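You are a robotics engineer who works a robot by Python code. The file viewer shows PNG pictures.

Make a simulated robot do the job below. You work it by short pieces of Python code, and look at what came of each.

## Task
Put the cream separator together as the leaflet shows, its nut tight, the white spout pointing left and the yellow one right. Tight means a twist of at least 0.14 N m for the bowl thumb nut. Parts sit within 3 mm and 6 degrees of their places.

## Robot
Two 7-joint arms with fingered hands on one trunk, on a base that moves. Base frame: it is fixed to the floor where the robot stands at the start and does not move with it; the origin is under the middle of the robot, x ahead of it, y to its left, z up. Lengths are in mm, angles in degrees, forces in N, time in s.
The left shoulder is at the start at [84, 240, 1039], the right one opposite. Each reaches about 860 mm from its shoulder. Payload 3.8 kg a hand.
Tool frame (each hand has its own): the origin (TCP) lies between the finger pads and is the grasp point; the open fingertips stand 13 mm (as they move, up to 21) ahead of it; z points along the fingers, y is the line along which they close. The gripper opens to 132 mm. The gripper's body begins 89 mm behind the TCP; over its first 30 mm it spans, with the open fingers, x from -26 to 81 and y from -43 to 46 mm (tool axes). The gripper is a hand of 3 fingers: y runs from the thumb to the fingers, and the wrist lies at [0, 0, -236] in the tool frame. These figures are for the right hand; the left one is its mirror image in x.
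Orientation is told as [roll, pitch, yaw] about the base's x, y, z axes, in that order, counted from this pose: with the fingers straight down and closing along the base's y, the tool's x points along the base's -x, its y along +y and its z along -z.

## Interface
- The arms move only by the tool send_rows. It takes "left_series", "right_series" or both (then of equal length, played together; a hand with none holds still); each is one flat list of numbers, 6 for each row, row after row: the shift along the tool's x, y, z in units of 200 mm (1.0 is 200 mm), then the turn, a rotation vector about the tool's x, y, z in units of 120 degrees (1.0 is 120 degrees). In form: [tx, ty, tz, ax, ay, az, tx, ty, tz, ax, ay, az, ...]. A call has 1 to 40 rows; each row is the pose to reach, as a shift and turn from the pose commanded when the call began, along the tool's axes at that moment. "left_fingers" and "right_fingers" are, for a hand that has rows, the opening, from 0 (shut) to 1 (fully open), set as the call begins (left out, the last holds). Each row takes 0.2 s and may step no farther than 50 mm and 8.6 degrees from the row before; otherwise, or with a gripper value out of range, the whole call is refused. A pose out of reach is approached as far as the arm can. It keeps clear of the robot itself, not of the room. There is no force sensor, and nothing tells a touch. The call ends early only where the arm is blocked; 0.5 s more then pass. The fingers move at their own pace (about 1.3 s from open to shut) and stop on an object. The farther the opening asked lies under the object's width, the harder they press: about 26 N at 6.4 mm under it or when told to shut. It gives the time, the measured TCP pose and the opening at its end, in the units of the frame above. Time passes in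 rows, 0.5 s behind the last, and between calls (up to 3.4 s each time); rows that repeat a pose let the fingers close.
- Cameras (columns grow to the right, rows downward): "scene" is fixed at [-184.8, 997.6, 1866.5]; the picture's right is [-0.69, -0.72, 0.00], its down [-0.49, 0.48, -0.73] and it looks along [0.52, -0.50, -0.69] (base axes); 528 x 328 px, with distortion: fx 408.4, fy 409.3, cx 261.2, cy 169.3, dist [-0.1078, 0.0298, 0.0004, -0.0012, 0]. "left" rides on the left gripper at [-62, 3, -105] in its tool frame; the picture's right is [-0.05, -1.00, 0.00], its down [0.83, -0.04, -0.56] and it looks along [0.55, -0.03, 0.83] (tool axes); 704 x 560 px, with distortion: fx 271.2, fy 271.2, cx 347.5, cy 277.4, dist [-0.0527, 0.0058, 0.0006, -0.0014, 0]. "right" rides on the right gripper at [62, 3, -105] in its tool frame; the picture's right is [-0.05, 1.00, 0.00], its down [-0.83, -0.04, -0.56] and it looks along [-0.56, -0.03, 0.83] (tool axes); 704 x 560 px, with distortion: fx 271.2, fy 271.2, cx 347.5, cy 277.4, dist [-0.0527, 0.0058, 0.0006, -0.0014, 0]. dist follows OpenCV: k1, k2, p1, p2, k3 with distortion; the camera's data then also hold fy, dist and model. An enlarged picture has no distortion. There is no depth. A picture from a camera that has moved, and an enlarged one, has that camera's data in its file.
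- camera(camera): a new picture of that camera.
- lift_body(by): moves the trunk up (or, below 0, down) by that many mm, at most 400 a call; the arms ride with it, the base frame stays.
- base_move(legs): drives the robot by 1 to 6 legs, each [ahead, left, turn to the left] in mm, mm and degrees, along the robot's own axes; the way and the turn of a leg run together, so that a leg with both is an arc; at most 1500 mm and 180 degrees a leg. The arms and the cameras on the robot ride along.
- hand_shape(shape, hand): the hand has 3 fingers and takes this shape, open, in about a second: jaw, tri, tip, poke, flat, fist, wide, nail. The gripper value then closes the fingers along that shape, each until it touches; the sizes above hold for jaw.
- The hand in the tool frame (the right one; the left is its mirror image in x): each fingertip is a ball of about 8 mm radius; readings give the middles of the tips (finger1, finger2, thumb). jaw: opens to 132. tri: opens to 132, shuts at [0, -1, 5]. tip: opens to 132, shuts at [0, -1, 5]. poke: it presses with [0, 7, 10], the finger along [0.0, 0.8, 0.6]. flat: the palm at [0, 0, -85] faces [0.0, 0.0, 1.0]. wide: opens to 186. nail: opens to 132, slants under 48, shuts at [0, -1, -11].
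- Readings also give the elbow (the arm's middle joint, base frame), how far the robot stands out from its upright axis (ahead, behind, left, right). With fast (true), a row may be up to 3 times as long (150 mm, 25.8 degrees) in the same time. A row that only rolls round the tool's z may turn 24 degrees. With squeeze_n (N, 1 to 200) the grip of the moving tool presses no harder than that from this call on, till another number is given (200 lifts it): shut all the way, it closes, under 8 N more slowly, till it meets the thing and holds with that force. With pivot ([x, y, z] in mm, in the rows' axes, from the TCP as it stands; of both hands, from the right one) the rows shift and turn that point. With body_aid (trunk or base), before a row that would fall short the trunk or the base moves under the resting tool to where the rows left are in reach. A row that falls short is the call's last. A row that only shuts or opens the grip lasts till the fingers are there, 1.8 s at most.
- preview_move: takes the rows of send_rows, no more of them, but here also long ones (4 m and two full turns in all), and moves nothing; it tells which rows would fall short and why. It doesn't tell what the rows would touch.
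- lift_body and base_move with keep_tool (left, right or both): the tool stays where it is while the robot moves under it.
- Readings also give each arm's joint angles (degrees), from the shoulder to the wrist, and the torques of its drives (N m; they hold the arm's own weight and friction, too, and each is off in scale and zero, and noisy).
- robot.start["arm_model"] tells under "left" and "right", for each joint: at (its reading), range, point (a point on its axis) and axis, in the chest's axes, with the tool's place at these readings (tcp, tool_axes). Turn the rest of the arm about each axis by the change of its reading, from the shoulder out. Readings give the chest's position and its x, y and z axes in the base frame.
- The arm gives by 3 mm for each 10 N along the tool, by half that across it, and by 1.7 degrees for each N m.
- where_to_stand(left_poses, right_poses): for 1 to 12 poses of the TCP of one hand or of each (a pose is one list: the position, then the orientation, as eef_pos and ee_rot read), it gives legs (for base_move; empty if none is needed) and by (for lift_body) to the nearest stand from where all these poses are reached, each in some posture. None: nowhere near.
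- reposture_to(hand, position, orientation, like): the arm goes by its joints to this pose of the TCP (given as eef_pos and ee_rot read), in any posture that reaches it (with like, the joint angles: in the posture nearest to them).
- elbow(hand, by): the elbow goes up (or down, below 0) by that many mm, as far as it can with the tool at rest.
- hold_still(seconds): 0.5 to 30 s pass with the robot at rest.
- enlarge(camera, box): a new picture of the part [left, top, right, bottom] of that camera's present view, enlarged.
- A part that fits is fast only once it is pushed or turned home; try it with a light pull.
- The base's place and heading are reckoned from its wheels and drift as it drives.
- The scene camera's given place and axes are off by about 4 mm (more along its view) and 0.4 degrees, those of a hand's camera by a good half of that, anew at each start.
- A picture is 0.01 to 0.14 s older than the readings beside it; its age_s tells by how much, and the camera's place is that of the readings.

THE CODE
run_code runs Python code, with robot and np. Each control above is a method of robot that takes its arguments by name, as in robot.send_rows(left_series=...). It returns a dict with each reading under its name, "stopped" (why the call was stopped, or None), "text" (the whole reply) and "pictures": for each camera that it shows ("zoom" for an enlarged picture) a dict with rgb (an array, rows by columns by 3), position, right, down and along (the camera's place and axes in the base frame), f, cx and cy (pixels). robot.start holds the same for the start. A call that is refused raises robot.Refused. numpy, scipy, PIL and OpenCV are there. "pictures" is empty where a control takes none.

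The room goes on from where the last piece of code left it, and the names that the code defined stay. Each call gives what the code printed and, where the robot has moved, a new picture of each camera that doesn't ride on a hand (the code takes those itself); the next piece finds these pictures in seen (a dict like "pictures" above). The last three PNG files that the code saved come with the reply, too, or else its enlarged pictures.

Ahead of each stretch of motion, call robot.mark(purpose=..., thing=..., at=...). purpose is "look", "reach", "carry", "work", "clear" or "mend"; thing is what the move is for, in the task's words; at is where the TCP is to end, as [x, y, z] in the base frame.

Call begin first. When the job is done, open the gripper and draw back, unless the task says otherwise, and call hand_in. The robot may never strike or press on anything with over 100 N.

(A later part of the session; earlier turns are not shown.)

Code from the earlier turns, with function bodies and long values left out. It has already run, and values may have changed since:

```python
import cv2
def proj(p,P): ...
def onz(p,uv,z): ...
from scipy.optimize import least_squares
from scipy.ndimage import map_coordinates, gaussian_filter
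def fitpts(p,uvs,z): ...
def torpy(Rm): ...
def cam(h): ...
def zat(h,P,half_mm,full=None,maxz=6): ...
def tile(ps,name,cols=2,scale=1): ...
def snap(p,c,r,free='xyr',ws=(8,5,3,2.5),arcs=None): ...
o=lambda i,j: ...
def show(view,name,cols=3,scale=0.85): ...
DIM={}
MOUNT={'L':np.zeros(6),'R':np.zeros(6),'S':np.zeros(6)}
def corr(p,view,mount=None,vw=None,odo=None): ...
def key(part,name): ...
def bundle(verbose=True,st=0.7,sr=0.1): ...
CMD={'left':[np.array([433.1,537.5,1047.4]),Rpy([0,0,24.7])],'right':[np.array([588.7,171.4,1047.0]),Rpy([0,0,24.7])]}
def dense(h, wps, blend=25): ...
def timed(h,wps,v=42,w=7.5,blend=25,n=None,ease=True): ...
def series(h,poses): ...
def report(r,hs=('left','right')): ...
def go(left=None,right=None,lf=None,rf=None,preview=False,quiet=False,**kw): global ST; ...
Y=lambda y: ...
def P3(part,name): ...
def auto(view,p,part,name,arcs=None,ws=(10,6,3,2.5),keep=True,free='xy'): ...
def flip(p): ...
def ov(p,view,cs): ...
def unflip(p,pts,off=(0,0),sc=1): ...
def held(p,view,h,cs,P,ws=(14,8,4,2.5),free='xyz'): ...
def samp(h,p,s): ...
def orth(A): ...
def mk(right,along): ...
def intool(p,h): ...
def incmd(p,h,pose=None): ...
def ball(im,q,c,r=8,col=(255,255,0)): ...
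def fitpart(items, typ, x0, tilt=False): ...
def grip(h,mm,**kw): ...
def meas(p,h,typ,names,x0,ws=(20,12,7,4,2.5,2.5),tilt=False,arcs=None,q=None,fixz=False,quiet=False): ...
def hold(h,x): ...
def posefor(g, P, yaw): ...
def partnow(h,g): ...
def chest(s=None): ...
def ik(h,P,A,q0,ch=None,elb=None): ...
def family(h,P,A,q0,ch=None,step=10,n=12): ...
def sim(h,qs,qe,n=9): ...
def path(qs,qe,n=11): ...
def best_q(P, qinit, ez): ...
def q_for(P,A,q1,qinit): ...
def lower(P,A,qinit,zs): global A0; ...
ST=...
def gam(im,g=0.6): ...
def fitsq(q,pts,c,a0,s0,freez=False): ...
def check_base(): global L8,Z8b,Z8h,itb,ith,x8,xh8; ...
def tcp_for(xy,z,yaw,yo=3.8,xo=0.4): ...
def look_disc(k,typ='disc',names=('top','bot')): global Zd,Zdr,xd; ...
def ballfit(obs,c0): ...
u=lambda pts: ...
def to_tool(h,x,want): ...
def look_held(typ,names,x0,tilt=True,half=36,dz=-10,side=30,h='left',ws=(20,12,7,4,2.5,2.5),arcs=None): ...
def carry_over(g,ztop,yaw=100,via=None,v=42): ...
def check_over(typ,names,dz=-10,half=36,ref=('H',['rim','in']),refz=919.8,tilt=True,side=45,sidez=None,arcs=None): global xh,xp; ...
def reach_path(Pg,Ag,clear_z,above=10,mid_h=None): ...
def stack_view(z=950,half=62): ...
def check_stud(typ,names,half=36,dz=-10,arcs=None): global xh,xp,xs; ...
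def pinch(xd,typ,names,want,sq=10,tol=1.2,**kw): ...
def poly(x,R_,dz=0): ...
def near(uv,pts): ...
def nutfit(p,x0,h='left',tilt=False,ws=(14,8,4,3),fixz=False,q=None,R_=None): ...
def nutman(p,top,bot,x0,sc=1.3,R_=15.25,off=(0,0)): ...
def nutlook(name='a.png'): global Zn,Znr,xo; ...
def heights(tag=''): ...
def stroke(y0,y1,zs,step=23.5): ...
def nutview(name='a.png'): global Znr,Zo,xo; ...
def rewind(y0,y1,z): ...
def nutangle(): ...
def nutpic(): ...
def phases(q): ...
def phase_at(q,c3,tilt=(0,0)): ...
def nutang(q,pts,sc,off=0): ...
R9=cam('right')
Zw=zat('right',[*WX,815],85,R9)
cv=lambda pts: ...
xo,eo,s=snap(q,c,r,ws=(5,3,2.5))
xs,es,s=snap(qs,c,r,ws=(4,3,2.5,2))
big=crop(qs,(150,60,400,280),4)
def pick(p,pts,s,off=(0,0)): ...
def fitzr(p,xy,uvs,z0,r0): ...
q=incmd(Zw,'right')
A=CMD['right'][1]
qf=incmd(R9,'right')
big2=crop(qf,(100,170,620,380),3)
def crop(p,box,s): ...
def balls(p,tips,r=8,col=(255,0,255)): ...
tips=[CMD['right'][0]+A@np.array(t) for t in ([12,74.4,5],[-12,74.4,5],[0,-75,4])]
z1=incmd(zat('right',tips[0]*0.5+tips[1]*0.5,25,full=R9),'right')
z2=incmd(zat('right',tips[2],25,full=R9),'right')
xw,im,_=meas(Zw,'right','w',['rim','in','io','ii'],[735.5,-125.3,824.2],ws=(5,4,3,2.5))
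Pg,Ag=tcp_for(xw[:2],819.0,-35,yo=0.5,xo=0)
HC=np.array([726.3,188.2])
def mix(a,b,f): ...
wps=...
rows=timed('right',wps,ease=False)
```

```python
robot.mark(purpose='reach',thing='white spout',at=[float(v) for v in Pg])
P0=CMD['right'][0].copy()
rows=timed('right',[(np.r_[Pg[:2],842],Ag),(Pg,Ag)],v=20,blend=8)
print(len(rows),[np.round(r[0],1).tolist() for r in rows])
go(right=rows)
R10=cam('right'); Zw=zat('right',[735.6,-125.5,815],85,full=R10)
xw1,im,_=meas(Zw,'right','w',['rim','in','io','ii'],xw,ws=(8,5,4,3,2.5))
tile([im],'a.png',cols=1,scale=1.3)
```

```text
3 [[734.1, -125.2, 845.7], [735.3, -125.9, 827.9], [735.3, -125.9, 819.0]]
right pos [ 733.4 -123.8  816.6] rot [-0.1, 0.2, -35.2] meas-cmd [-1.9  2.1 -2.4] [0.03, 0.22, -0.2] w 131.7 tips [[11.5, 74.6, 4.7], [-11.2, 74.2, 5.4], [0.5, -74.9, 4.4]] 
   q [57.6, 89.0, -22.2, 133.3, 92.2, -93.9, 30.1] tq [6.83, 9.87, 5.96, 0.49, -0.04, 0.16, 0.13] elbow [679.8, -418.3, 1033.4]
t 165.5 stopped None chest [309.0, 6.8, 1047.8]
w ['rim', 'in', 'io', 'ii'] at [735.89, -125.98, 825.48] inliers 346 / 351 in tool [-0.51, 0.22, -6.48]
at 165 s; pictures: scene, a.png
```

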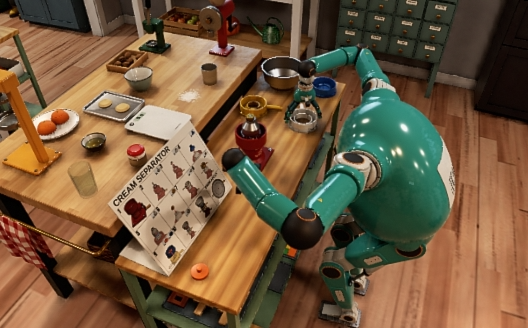

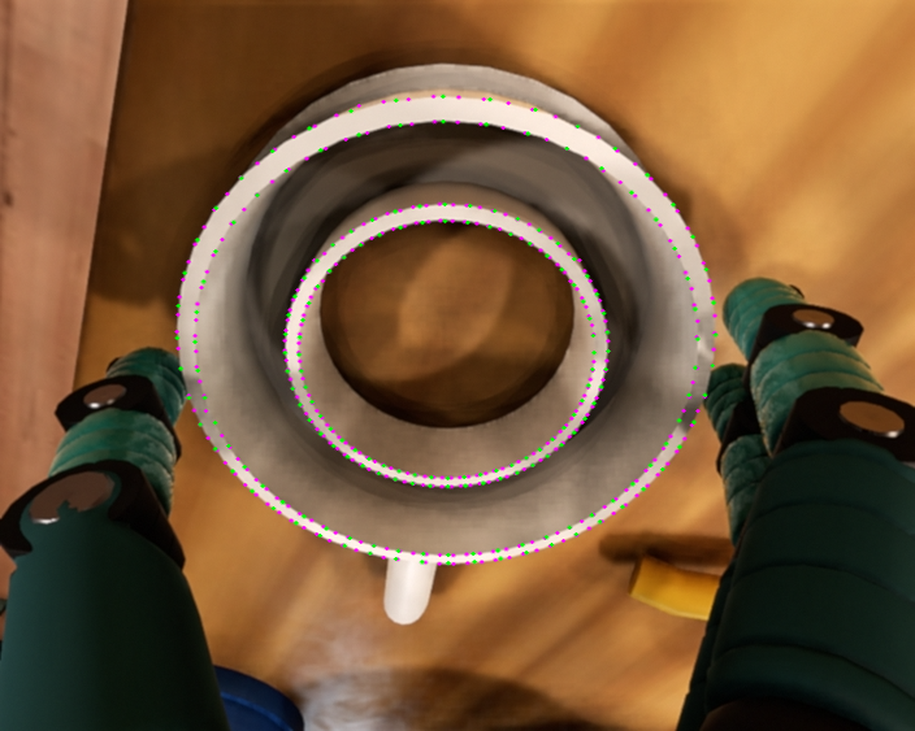

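```python
grip('right',100,squeeze_n=20)
R10=cam('right'); Zw=zat('right',[735.6,-125.5,815],85,full=R10)
xw2,im,_=meas(Zw,'right','w',['rim','in','io','ii'],xw1,ws=(8,5,4,3,2.5),tilt=True)
tile([im],'a.png',cols=1,scale=1.3)
```

```text
right pos [ 733.3 -123.8  817. ] rot [-0.1, 0.2, -35.2] meas-cmd [-2.   2.1 -2. ] [0.03, 0.22, -0.2] w 114.3 tips [[12.4, 63.2, 6.2], [-12.8, 63.7, 5.7], [0.2, -65.5, 4.9]] 
   q [57.7, 89.0, -22.1, 133.3, 92.2, -94.0, 30.1] tq [6.6, 9.78, 5.91, 0.25, -0.01, 0.16, 0.04] elbow [679.8, -418.3, 1033.4]
t 166.7 stopped None chest [308.9, 6.8, 1047.8]
w ['rim', 'in', 'io', 'ii'] at [735.97, -126.32, 825.33, 0.1, -0.03] inliers 336 / 343 in tool [-0.77, -0.01, -6.33]
at 167 s; pictures: scene, a.png
```

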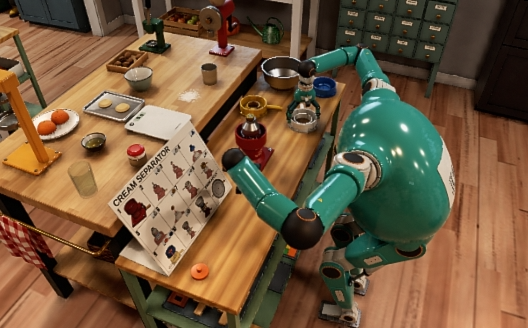

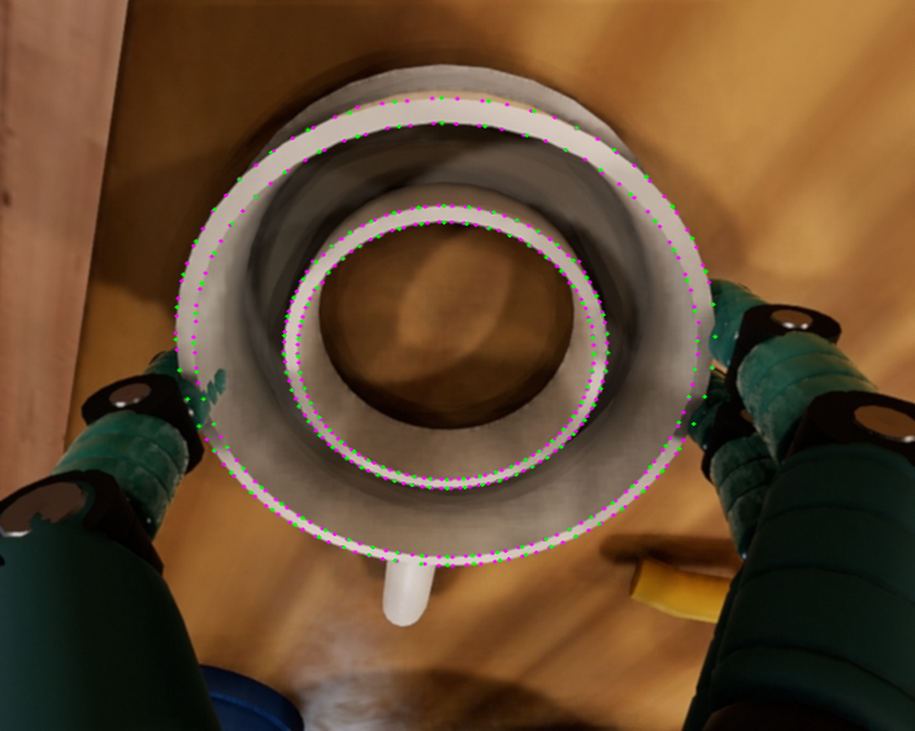

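```python
gw=hold('right',xw2[:3])
Pe,Ae=posefor(gw,[HC[0],HC[1],948+45.6],125)
robot.mark(purpose='carry',thing='white spout',at=[float(Pe[0]),float(Pe[1]),951.0])
wps=[(Pg+[0,0,55],Y(-33)),(np.r_[mix(Pg[:2],Pe[:2],0.42),1020],Y(50)),(np.r_[mix(Pg[:2],Pe[:2],0.72),1046],Y(100)),(np.r_[Pe[:2],1046],Y(123)),(Pe,Ae)]
rows=timed('right',wps,blend=22); print(len(rows))
for P,A in rows: print(np.round(P).tolist(),round(torpy(A)[2]),'d',round(np.linalg.norm(P[:2]-HC)),'bottom',round(P[2]-39.3))
r=go(right=rows,preview=True)
```

```text
26
[735.0, -126.0, 835.0] -34 d 314 bottom 796
[735.0, -124.0, 868.0] -33 d 312 bottom 828
[735.0, -116.0, 885.0] -27 d 304 bottom 846
[735.0, -104.0, 898.0] -19 d 292 bottom 859
[734.0, -93.0, 911.0] -12 d 281 bottom 872
[734.0, -81.0, 924.0] -5 d 269 bottom 884
[734.0, -70.0, 936.0] 2 d 258 bottom 897
[733.0, -58.0, 949.0] 10 d 247 bottom 910
[733.0, -47.0, 962.0] 17 d 235 bottom 922
[733.0, -35.0, 975.0] 24 d 224 bottom 935
[733.0, -24.0, 987.0] 31 d 212 bottom 948
[732.0, -12.0, 1000.0] 39 d 201 bottom 961
[732.0, -1.0, 1012.0] 46 d 189 bottom 973
[732.0, 12.0, 1021.0] 53 d 176 bottom 982
[731.0, 25.0, 1025.0] 60 d 163 bottom 986
[731.0, 39.0, 1029.0] 68 d 149 bottom 990
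[730.0, 52.0, 1033.0] 75 d 136 bottom 994
[730.0, 66.0, 1037.0] 82 d 122 bottom 997
[730.0, 80.0, 1040.0] 89 d 109 bottom 1001
[729.0, 94.0, 1044.0] 97 d 94 bottom 1005
[729.0, 114.0, 1046.0] 104 d 74 bottom 1007
[728.0, 142.0, 1046.0] 111 d 46 bottom 1007
[727.0, 169.0, 1046.0] 118 d 19 bottom 1006
[727.0, 187.0, 1028.0] 124 d 1 bottom 988
[727.0, 188.0, 1001.0] 125 d 1 bottom 961
[727.0, 188.0, 987.0] 125 d 1 bottom 948
26 rows: every row is in reach
right fingertips at the last pose, as now bent (base frame): [[681.0, 142.0, 981.0], [667.0, 161.0, 981.0], [779.0, 225.0, 982.0]]
at 167 s; pictures: scene
```

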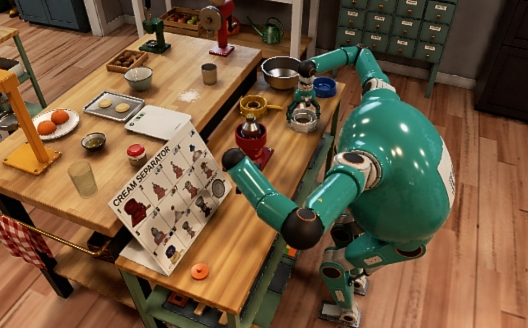

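```python
go(right=rows)
R11=cam('right'); Zw=zat('right',[HC[0],HC[1],980],85,full=R11)
xw3,im,_=meas(Zw,'right','w',['rim','in','io','ii'],partnow('right',gw)[:3],ws=(8,5,4,3,2.5),tilt=True)
LO=cam('left'); Zl=zat('left',[HC[0],HC[1],945],80,full=LO)
tile([im,flip(Zl)],'a.png',cols=2,scale=1.3)
```

```text
right pos [726.3 188.9 986.3] rot [0.0, 0.1, 124.6] meas-cmd [-0.4  1.3 -1. ] [-0.08, -0.06, -0.4] w 114.1 tips [[12.4, 63.2, 6.2], [-12.8, 63.7, 5.7], [0.2, -65.5, 4.9]] 
   q [134.5, 43.9, -74.3, 86.1, 108.5, -99.1, -116.0] tq [16.29, 3.92, 6.91, -1.29, -0.03, 0.17, 0.07] elbow [742.4, -109.2, 1167.2]
t 172.4 stopped None chest [308.4, 6.6, 1047.2]
w ['rim', 'in', 'io', 'ii'] at [726.06, 188.55, 993.52, -1.37, -0.79] inliers 333 / 336 in tool [-1.19, -0.02, -6.24]
at 172 s; pictures: scene, a.png
```

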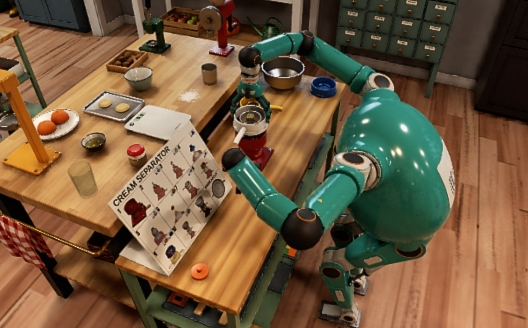

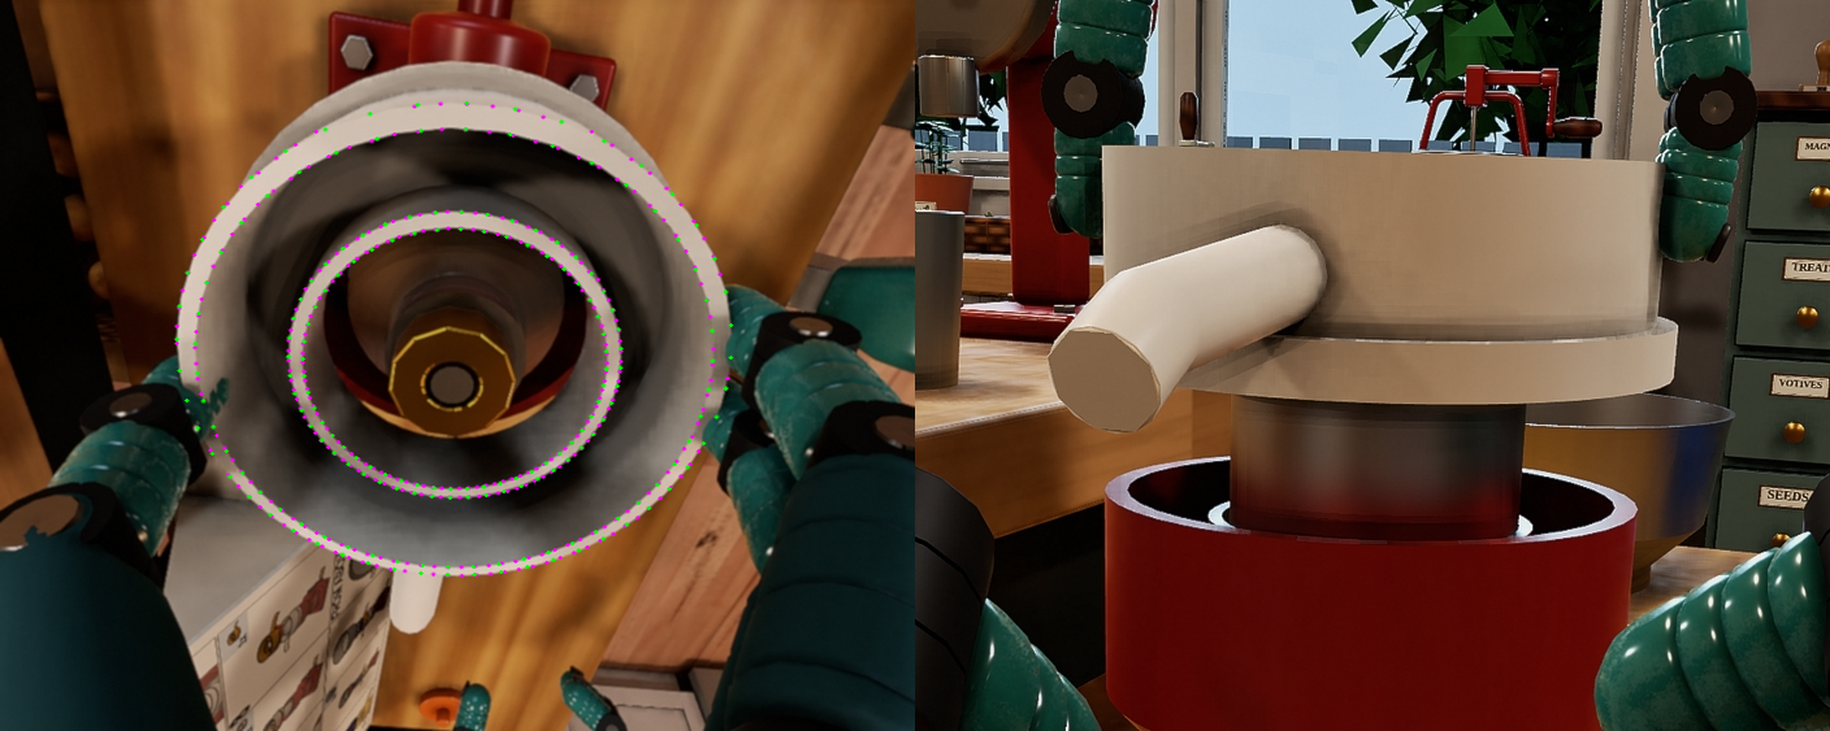

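```python
qr=incmd(Zw,'right'); ql=incmd(Zl,'left')
Zn=zat('right',[HC[0],HC[1],986],22,full=R11)
xn,imn,_=meas(Zn,'right','nut',['top'],[HC[0],HC[1],986.],ws=(20,12,7,4,3))
xn2,imn2,_=meas(Zn,'right','nut',['top'],[HC[0],HC[1],987.],ws=(20,12,7,4,3),fixz=True)
az=np.degrees(np.arctan2(*(ql['position'][:2]-HC)[::-1])); print('left cam',ql['position'],az)
xh,imh,_=meas(Zl,'left','H',['rim','in'],[HC[0],HC[1],919.5],ws=(6,5,4,3,2.5))
arc=[((az-70)%360,(az-25)%360),((az-5)%360,(az+70)%360)]
xk,imk,_=meas(Zl,'left','w',['skb','skt'],[HC[0],HC[1],948,-1.37,-0.79],ws=(8,6,4,3,2.5),arcs=arc,tilt=True)
tile([imn,flip(imh),flip(imk)],'a.png',cols=3,scale=0.89)
```

```text
nut ['top'] at [727.19, 188.04, 986.06] inliers 34 / 80 in tool [-0.12, -0.65, 1.21]
nut ['top'] at [727.18, 187.5, 987.0] inliers 37 / 82 in tool [0.31, -0.33, 0.27]
left cam [487.1 460.4 981.6] 131.30980351183115
H ['rim', 'in'] at [727.77, 189.3, 919.91] inliers 124 / 137 in tool [174.37, -2.48, 172.54]
w ['skb', 'skt'] at [733.04, 178.39, 947.6, -1.52, -0.24] inliers 38 / 44 in tool [201.12, 0.71, 158.85]
at 172 s; pictures: a.png
```

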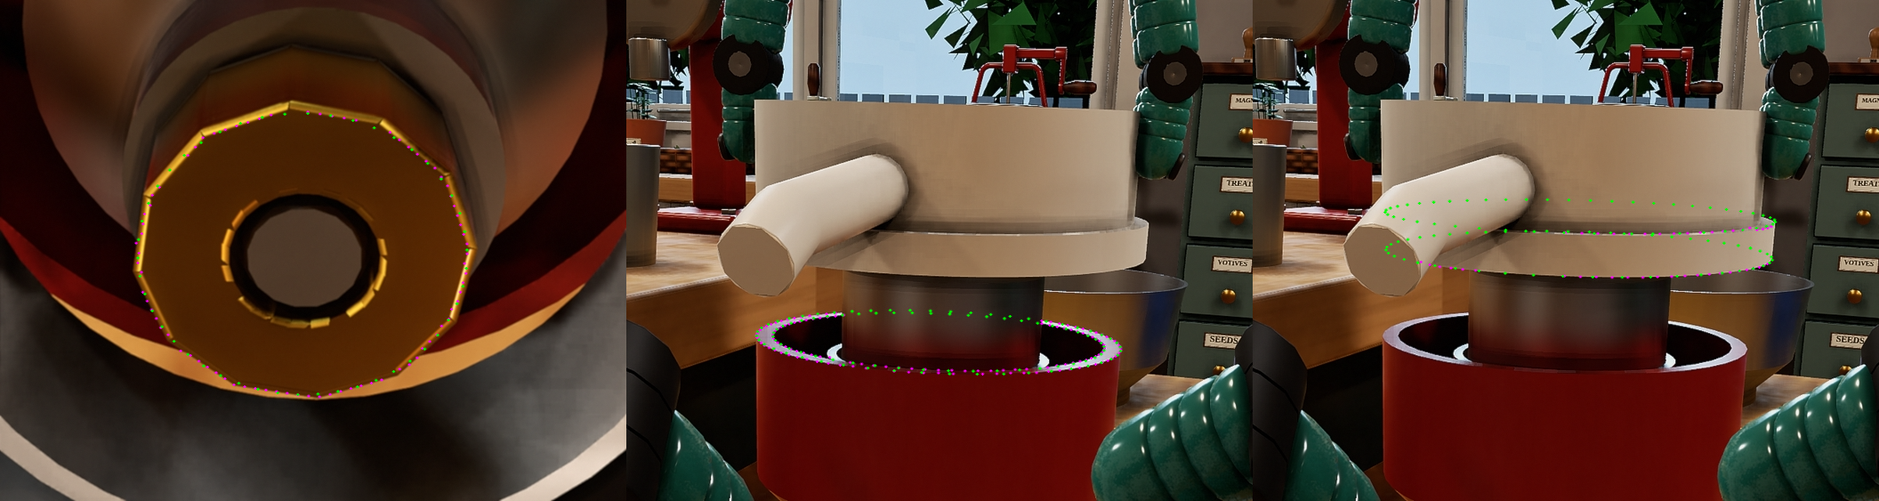

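```python
def sil(q,xy,r,zs,w=2.5,sides=(-1,1)):
    img=np.stack([gaussian_filter(np.sqrt(q['rgb'][...,i].astype(float))*16,0.8) for i in range(3)],-1)
    d=np.array(xy)-q['position'][:2]; D=np.linalg.norm(d); a0=np.arctan2(d[1],d[0]); out=[]
    for z in zs:
        row=[]
        for sg in (-1,1):
            if sg not in sides: row.append(np.nan); continue
            rr=np.arange(r-w,r+w,0.05); a=a0+sg*np.arcsin(rr/D); L=np.sqrt(D*D-r*r); prof=0
            for dz in (-0.6,0,0.6):
                P=np.c_[q['position'][0]+L*np.cos(a),q['position'][1]+L*np.sin(a),0*a+z+dz]; uv=proj(q,P)
                prof=prof+np.stack([map_coordinates(img[...,i],[uv[:,1],uv[:,0]],order=1) for i in range(3)],-1)/3
            g=np.linalg.norm(prof[8:]-prof[:-8],axis=1); j=np.argmax(g); row.append(rr[4+j])
        out.append((z,row[0],row[1],(row[1]-row[0])/2,(row[1]+row[0])/2))
    n=np.array([-d[1],d[0]])/D
    return np.array(out),n
np.set_printoptions(precision=2,suppress=True)
o,n=sil(ql,xh[:2],60,[992,990,975,970,966],w=4); print('spout wall: z, right r, left r, offset along n, r\n',o,n)
o,n=sil(ql,xh[:2],60.1,[917,912,905,898,890],w=2); print('housing\n',o)
o,n=sil(ql,xh[:2],33,[940,936,932,928],w=2); print('hood\n',o)
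o,n=sil(ql,xh[:2],64.3,[957,954,951],w=4,sides=(-1,)); print('skirt\n',o)
# ring top and skirt bottom heights at the near side
def zedge(q,xy,r,z0,w=4,angs=(-50,-30,0,30,50)):
    img=np.stack([gaussian_filter(np.sqrt(q['rgb'][...,i].astype(float))*16,0.8) for i in range(3)],-1)
    d=q['position'][:2]-np.array(xy); a0=np.arctan2(d[1],d[0]); out=[]
    for an in angs:
        zz=np.arange(z0-w,z0+w,0.05); prof=0
        for da in(-1.5,0,1.5):
            a=a0+np.radians(an+da); uv=proj(q,np.c_[0*zz+xy[0]+r*np.cos(a),0*zz+xy[1]+r*np.sin(a),zz])
            prof=prof+np.stack([map_coordinates(img[...,i],[uv[:,1],uv[:,0]],order=1) for i in range(3)],-1)/3
        g=np.linalg.norm(prof[8:]-prof[:-8],axis=1); out.append(zz[4+np.argmax(g)])
    return np.array(out)
print('top',zedge(ql,xh[:2],60,993,angs=(-60,-30,0,30,60)),'skirt bottom',zedge(ql,xh[:2],64.3,947,angs=(-10,10,30,60)),'housing',zedge(ql,xh[:2],60.1,919.5,w=1.5,angs=(-60,-30,0,30,60)))
st,e,s=snap(incmd(Zn,'right'),[727.2,187.8,986.5],5.0,ws=(10,6,4,3)); print('stud',st,s,len(e))
```

```text
spout wall: z, right r, left r, offset along n, r
 [[992.    59.7   60.6    0.45  60.15]
 [990.    59.5   60.6    0.55  60.05]
 [975.    59.35  60.4    0.52  59.87]
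 [970.    60.75  63.45   1.35  62.1 ]
 [966.    60.8   63.35   1.27  62.07]] [0.75 0.66]
housing
 [[917.    58.3   60.35   1.02  59.32]
 [912.    60.35  60.35   0.    60.35]
 [905.    60.35  60.35   0.    60.35]
 [898.    59.95  60.3    0.17  60.12]
 [890.    60.15  60.3    0.07  60.22]]
hood
 [[940.    33.9   32.4   -0.75  33.15]
 [936.    33.9   32.35  -0.78  33.13]
 [932.    33.9   32.15  -0.88  33.03]
 [928.    33.9   32.2   -0.85  33.05]]
skirt
 [[957.    65.35    nan    nan    nan]
 [954.    65.35    nan    nan    nan]
 [951.    65.35    nan    nan    nan]]
top [992.5  993.9  994.15 992.5  993.15] skirt bottom [947.45 947.6  947.85 948.5 ] housing [919.6  919.7  920.75 919.85 919.9 ]
stud [727.4  187.36 986.5    5.03] 0.3452303215330099 88
at 172 s; pictures: none, as the robot has not moved
```

```python
def tubeaz(q,x,pts,dz=-28):
    P=onz(q,pts,x[2]+dz); d=P[:,:2]-x[:2]; return np.degrees(np.arctan2(d[:,1],d[:,0])),np.linalg.norm(d,axis=1)
print(tubeaz(qr,xw3,[(415.5/1.3,590/1.3),(413/1.3,615/1.3)],-33))
gw=hold('right',xw3)
Pe,Ae=posefor(gw,[726.8,186.9,922+45.6],125.2)
rows=timed('right',[(Pe,Ae)],v=14)
print(len(rows))
go(right=rows)
R11=cam('right'); Zw=zat('right',[HC[0],HC[1],955],85,full=R11)
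xw4,im,_=meas(Zw,'right','w',['rim','in','io','ii'],partnow('right',gw),ws=(8,5,4,3,2.5),tilt=True)
LO=cam('left'); Zl=zat('left',[HC[0],HC[1],935],70,full=LO); ql=incmd(Zl,'left')
o,n=sil(ql,xh[:2],60,[966,963,955],w=3); print('spout wall\n',o)
o,n=sil(ql,xh[:2],60.1,[912,905,898],w=2); print('housing\n',o)
print('top',zedge(ql,xh[:2],60,967.5,angs=(-60,-30,0,30,60)),'skirt bottom',zedge(ql,xh[:2],65,921.5,w=2.5,angs=(-10,10,30,60)))
tile([im,flip(Zl)],'a.png',cols=2,scale=1.3)
```

```text
(array([113.84, 114.11]), array([109.9 , 126.25]))
3
right pos [727.3 186.3 961.4] rot [-0.2, -1.6, 125.1] meas-cmd [-0.08  0.24  0.08] [0.06, -0.03, -0.1] w 114.1 tips [[12.4, 63.2, 6.2], [-12.8, 63.7, 5.7], [0.2, -65.5, 4.9]] 
   q [131.1, 45.3, -74.1, 89.5, 106.8, -95.9, -115.6] tq [16.84, 4.35, 7.32, -1.26, -0.09, 0.15, 0.09] elbow [751.4, -114.0, 1153.2]
t 173.2 stopped None chest [308.4, 6.5, 1047.2]
w ['rim', 'in', 'io', 'ii'] at [726.79, 186.93, 967.5, 0.03, -0.01] inliers 305 / 314 in tool [-1.22, -0.03, -6.14]
spout wall
 [[966.    60.15  59.55  -0.3   59.85]
 [963.    60.    59.6   -0.2   59.8 ]
 [955.    59.8   59.55  -0.12  59.67]]
housing
 [[912.    60.35  60.7    0.17  60.52]
 [905.    60.35  60.6    0.12  60.47]
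 [898.    59.9   60.25   0.17  60.07]]
top [969.15 968.5  968.5  968.65 970.  ] skirt bottom [923.75 923.75 923.75 923.75]
at 173 s; pictures: scene, a.png
```

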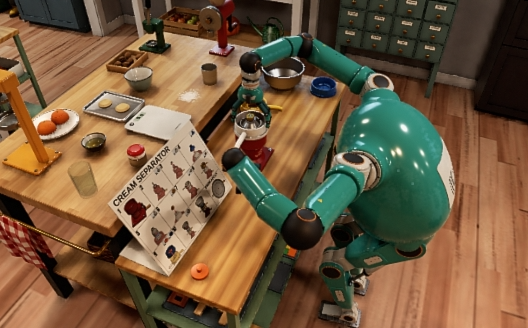

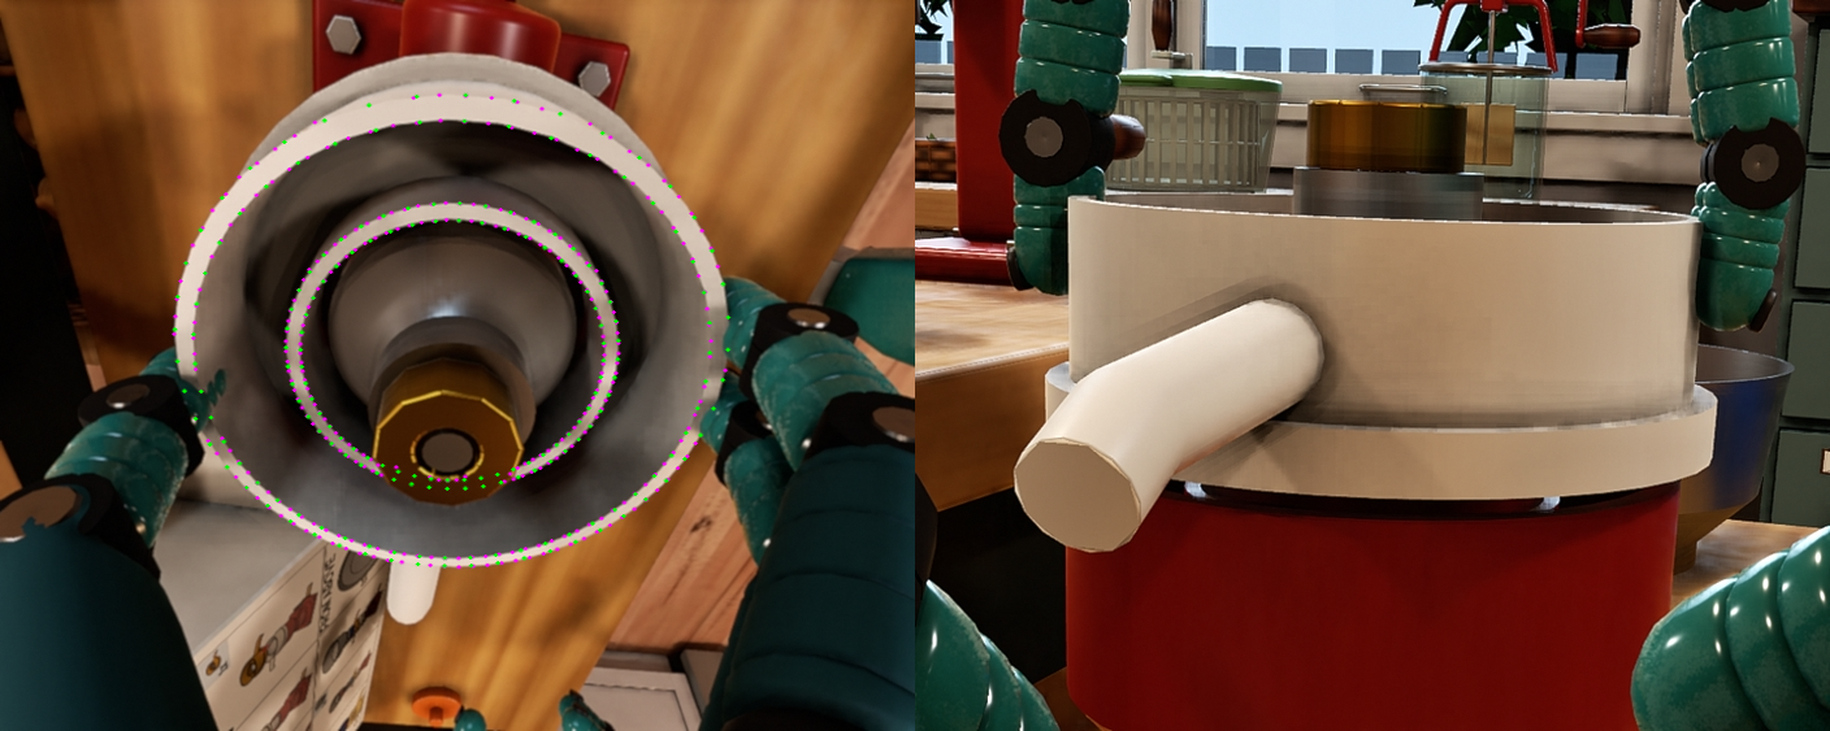

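```python
Zn=zat('right',[HC[0],HC[1],986],22,full=R11); qn=incmd(Zn,'right')
st,e,s=snap(qn,[727.,187.3,986.5-1.3],5.0,ws=(14,10,6,4,3)); print('stud',st,s,len(e))
st2,e,s=snap(qn,[*st[:3]],5.03,free='xyz',ws=(6,4,3)); print('stud',st2,s,len(e))
print('ring',xw4)
```

```text
stud [727.07 187.8  985.2    5.04] 0.3153972948343642 84
stud [727.17 187.64 985.41   5.03] 0.3153994134000253 84
ring [726.79 186.93 967.5    0.03  -0.01]
at 173 s; pictures: 613_zoom.png
```

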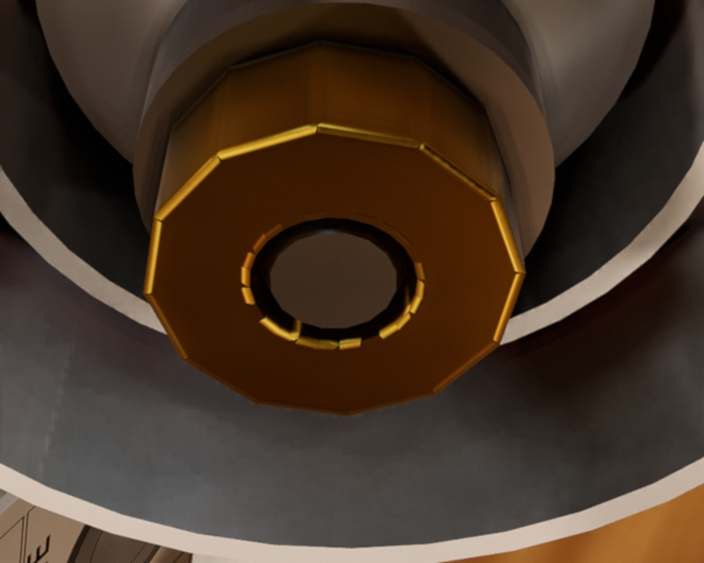

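```python
P=CMD['right'][0]+[0.2,0.5,0]; A=CMD['right'][1]
go(right=[(P+[0,0,-dz],A) for dz in (3,6,9,12)])
def sideview(z,half=70):
    global LO,Zl,ql
    LO=cam('left'); Zl=zat('left',[HC[0],HC[1],z],half,full=LO); ql=incmd(Zl,'left'); return Zl
R11=cam('right'); Zw=zat('right',[HC[0],HC[1],945],85,full=R11)
xw5,im,_=meas(Zw,'right','w',['rim','in','io','ii'],partnow('right',gw),ws=(8,5,4,3,2.5),tilt=True)
sideview(935)
print('top',zedge(ql,xh[:2],60,956.5,w=2.5,angs=(-60,-30,0,30,60)),'skirt bottom',zedge(ql,xh[:2],65,911.5,w=3.5,angs=(-10,10,30,60)))
tile([im,flip(Zl)],'a.png',cols=2,scale=1.3)
```

```text
right pos [727.  187.  951.5] rot [-0.1, -1.6, 125.1] meas-cmd [-0.58  0.44  2.18] [0.0, 0.05, -0.1] w 114.0 tips [[12.4, 63.2, 6.2], [-12.8, 63.7, 5.7], [0.2, -65.5, 4.9]] 
   q [130.0, 45.2, -74.3, 90.1, 105.9, -94.9, -115.4] tq [14.97, 2.71, 6.17, -1.12, -0.08, 0.11, 0.01] elbow [749.2, -115.5, 1145.0]
t 174.4 stopped None chest [308.2, 6.5, 1047.2]
w ['rim', 'in', 'io', 'ii'] at [727.08, 187.53, 955.67, -0.08, -0.03] inliers 298 / 312 in tool [-1.26, -0.17, -6.31]
top [957.9  956.05 956.05 956.2  958.75] skirt bottom [911.5  911.5  911.6  911.75]
at 174 s; pictures: scene, a.png
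```

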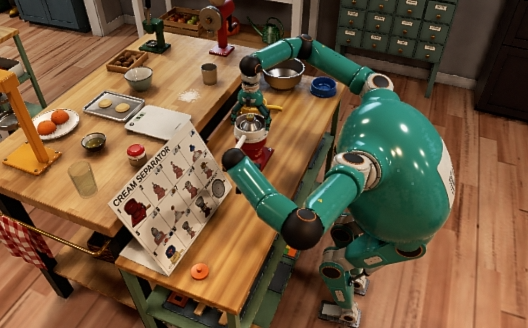

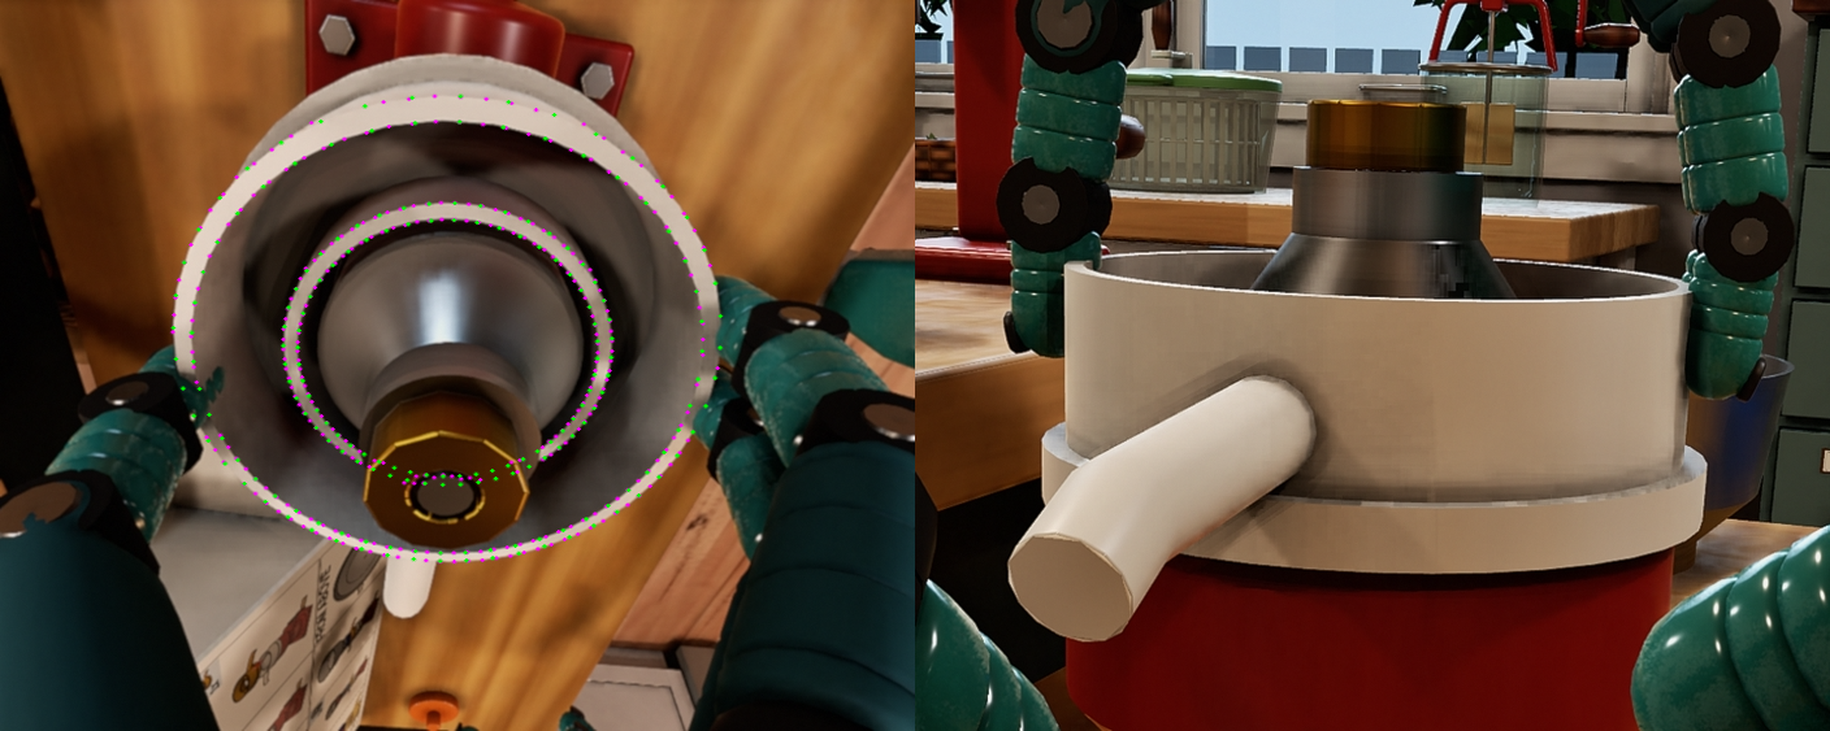

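```python
robot.mark(purpose='work',thing='white spout',at=[float(v) for v in CMD['right'][0]+[0,0,-3]])
P=CMD['right'][0].copy(); A=CMD['right'][1]
go(right=[(P+[0,0,-dz],A) for dz in (1.5,3)])
sideview(935)
print('top',zedge(ql,xh[:2],60,954.5,w=3,angs=(-30,0,30)),'skirt bottom',zedge(ql,xh[:2],65,910,w=3.5,angs=(-10,10,30,60)))
tile([flip(Zl)],'a.png',cols=1,scale=1.3)
```

```text
right pos [727.  187.1 951.2] rot [-0.2, -1.6, 125.1] meas-cmd [-0.58  0.54  4.88] [0.06, -0.03, -0.1] w 113.3 tips [[12.4, 63.2, 6.2], [-12.8, 63.7, 5.7], [0.2, -65.5, 4.9]] 
   q [129.9, 45.2, -74.3, 90.1, 105.8, -94.9, -115.3] tq [12.97, 2.52, 4.94, -0.11, -0.04, 0.34, 0.05] elbow [749.2, -115.5, 1145.0]
t 174.9 stopped None chest [308.1, 6.4, 1047.3]
top [956.05 956.1  956.35] skirt bottom [911.45 911.5  911.65 911.8 ]
at 175 s; pictures: scene, a.png
```

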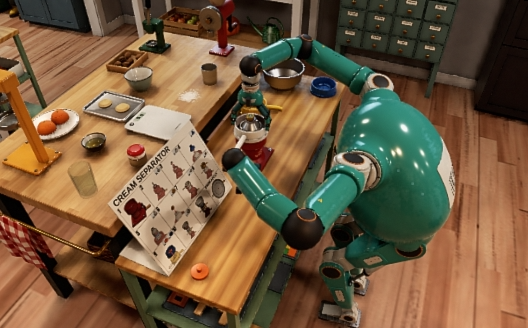

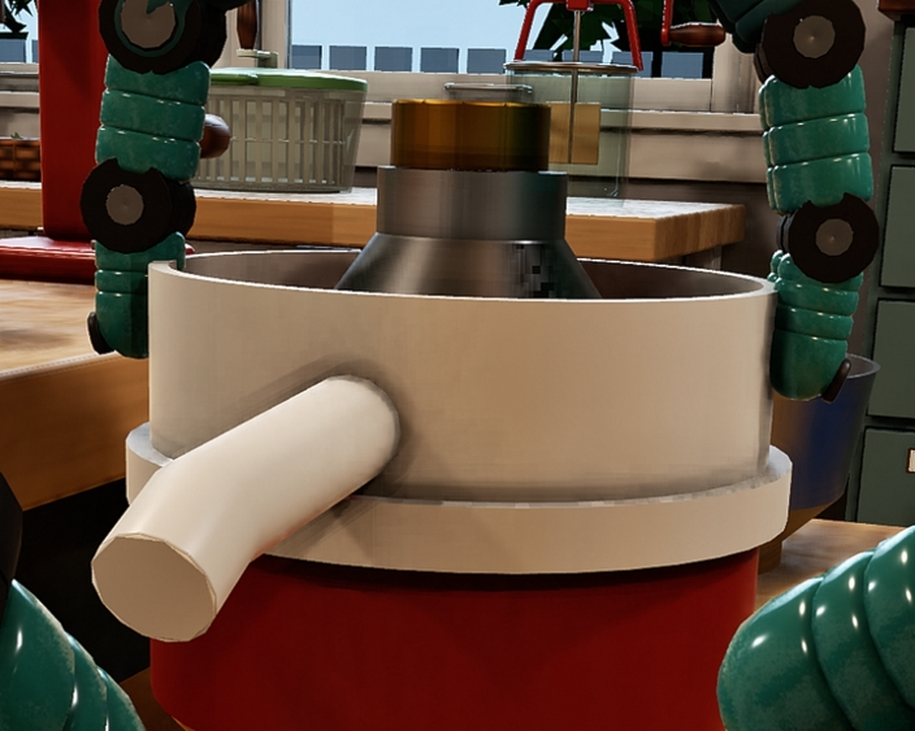

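```python
P=CMD['right'][0].copy(); A=CMD['right'][1].copy()
YC=np.array([953,-39.5])
rel=[(P+[0,0,3],A),(P+[0,0,5],A)]
sv=[CMD['right'][0].copy(),CMD['right'][1].copy()]
CMD['right']=[rel[-1][0],A]
wps=[(np.r_[P[:2]+[0.,0],1020],Y(125)),(np.r_[mix(P[:2],YC,0.45),1020],Y(98)),(np.r_[YC,915],Y(58)),(np.r_[YC,862],Y(55))]
rows=timed('right',wps,blend=25); CMD['right']=sv
for p,a in rel+rows: print(np.round(p).tolist(),round(torpy(a)[2]),'d',round(np.linalg.norm(p[:2]-HC)))
r=go(right=rel+rows+[(np.r_[YC,819],Y(55))],preview=True)
```

```text
[728.0, 187.0, 949.0] 125 d 2
[728.0, 187.0, 951.0] 125 d 2
[728.0, 187.0, 967.0] 125 d 2
[728.0, 186.0, 999.0] 125 d 2
[744.0, 170.0, 1020.0] 121 d 25
[771.0, 143.0, 1020.0] 113 d 64
[798.0, 116.0, 1020.0] 106 d 102
[824.0, 89.0, 1018.0] 99 d 139
[848.0, 66.0, 1004.0] 92 d 172
[870.0, 44.0, 985.0] 85 d 204
[892.0, 21.0, 966.0] 78 d 235
[914.0, -1.0, 948.0] 70 d 267
[937.0, -23.0, 929.0] 63 d 298
[952.0, -38.0, 902.0] 57 d 320
[953.0, -40.0, 875.0] 56 d 321
[953.0, -40.0, 862.0] 55 d 321
17 rows: every row is in reach
right fingertips at the last pose, as now bent (base frame): [[894.0, -13.0, 813.0], [907.0, 7.0, 813.0], [1005.0, -76.0, 814.0]]
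at 175 s; pictures: scene
```

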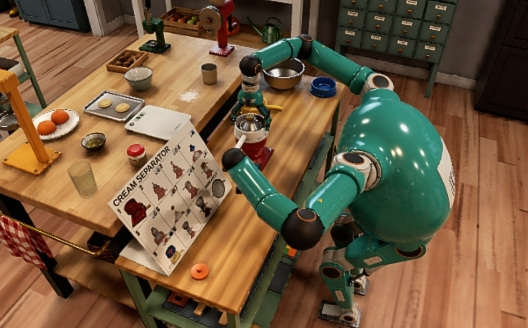

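```python
robot.mark(purpose='clear',thing='white spout',at=[float(P[0]),float(P[1]),1010.0])
robot.mark(purpose='reach',thing='yellow spout',at=[953.0,-39.5,819.0])
go(right=rel+rows,rf=132)
R12=cam('right'); Zy=zat('right',[YC[0],YC[1],812],90,full=R12)
sideview(940)
print('top',zedge(ql,xh[:2],60,955.5,w=2,angs=(-30,0,30)),'skirt bottom',zedge(ql,xh[:2],65,911,w=3.5,angs=(-10,10,30,60)))
tile([Zy,flip(Zl)],'a.png',cols=2,scale=1.3)
```

```text
right pos [953.  -39.4 863.3] rot [0.2, 0.0, 55.0] meas-cmd [0.  0.1 1.3] [0.11, 0.16, 0.0] w 132.0 tips [[12.0, 73.4, 5.2], [-12.5, 73.9, 5.9], [0.2, -76.4, 4.3]] 
   q [116.6, 70.8, -83.2, 75.4, 100.9, -87.7, -90.1] tq [15.13, 4.28, 6.89, -0.6, -0.03, 0.01, 0.09] elbow [758.0, -264.5, 1103.9]
t 178.5 stopped None chest [308.3, 6.5, 1047.7]
top [956.3 956.3 956.4] skirt bottom [911.75 911.9  911.85 911.9 ]
at 179 s; pictures: scene, a.png
```

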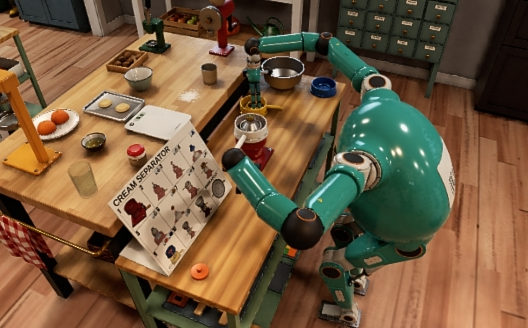

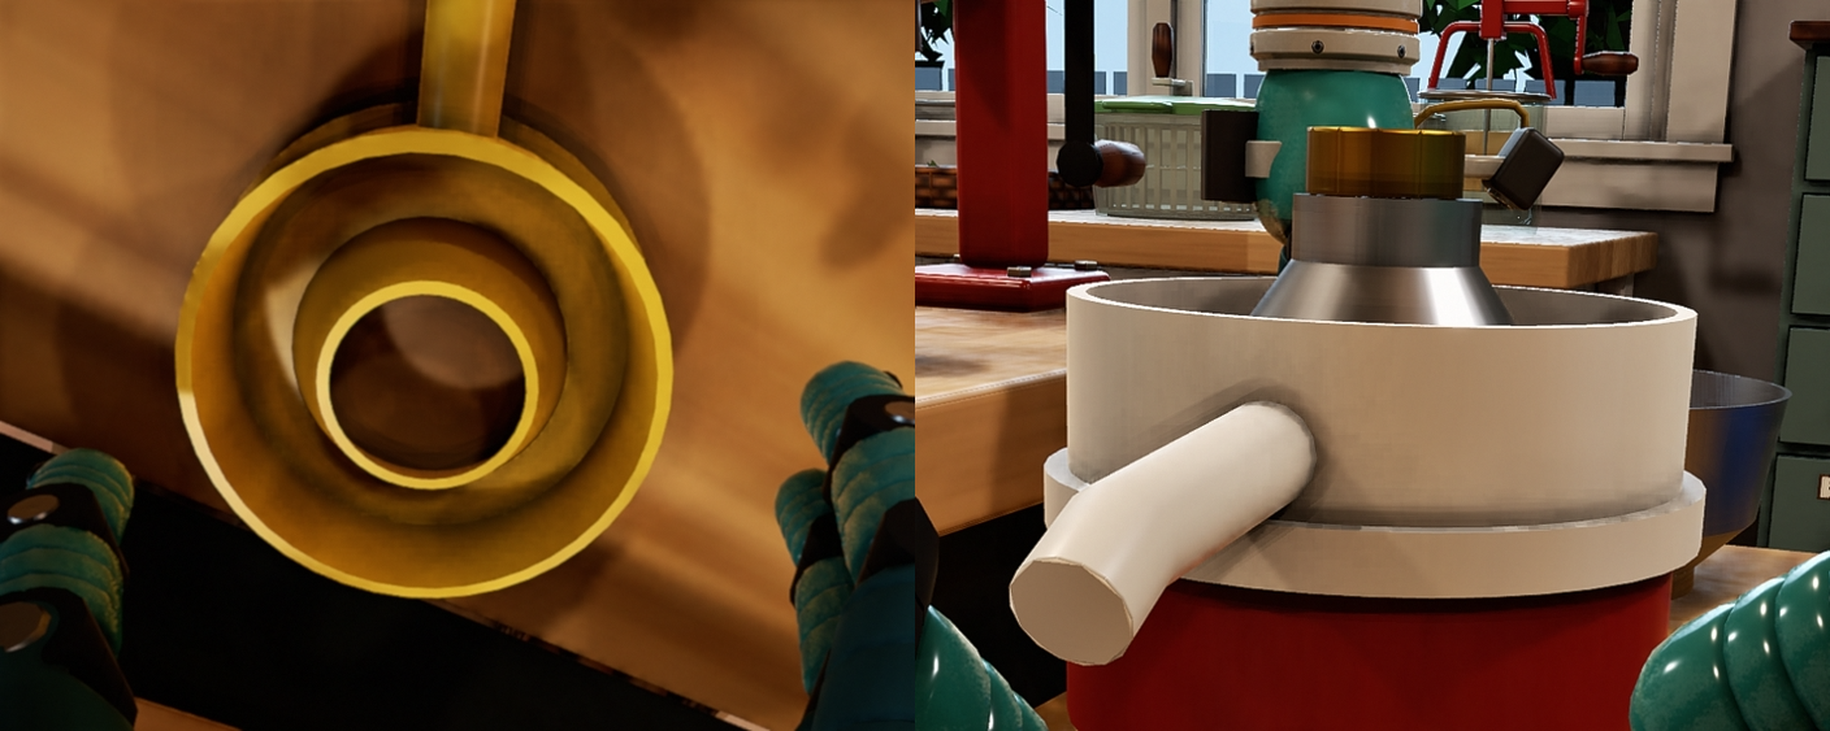

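```python
q=incmd(Zy,'right')
c,r,_=fitpts(q,pick(q,[(177,365),(430,124),(674,355),(420,598)],1.3),824); print(c,r)
DIM.update({'y.rim':DIM['w.rim'].copy(),'y.in':DIM['w.in'].copy(),'y.skt':DIM['w.skt'].copy(),'y.skb':DIM['w.skb'].copy()})
xy_,im,_=meas(Zy,'right','y',['rim','in'],c,ws=(5,4,3,2.5))
print(fitzr(q,xy_[:2],pick(q,[(316,385),(430,281),(539,385),(425,490)],1.3),815,27))
zz,_=fitzr(q,xy_[:2],pick(q,[(316,385),(430,281),(539,385),(425,490)],1.3),815,27)
x2,e2,s=snap(q,[xy_[0],xy_[1],zz[0]],zz[1],free='zr',ws=(3,2.5)); print(x2,s,len(e2))
x3,e3,s=snap(q,[xy_[0],xy_[1],x2[2]],x2[3]-3.4,free='zr',ws=(3,2.5,2)); print(x3,s,len(e3))
for dz in (-22,-27): print(tubeaz(q,xy_,pick(q,[(457,120),(464,60),(471,5)],1.3),dz))
tile([im,R12],'a.png',cols=2,scale=1.3)
```

```text
[959.39 -42.72 824.  ] 60.10959694610881
y ['rim', 'in'] at [960.17, -42.6, 823.57] inliers 169 / 179 in tool [-1.57, -7.65, 38.43]
(array([812.1,  29.1]), np.float64(0.14))
[960.17 -42.6  811.74  29.11] 0.2533546960870745 90
[960.17 -42.6  811.34  25.72] 0.2611982798722984 90
(array([-135.27, -135.35, -135.49]), array([61.55, 72.48, 81.72]))
(array([-135.28, -135.36, -135.49]), array([61.39, 72.65, 82.17]))
at 179 s; pictures: a.png
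```

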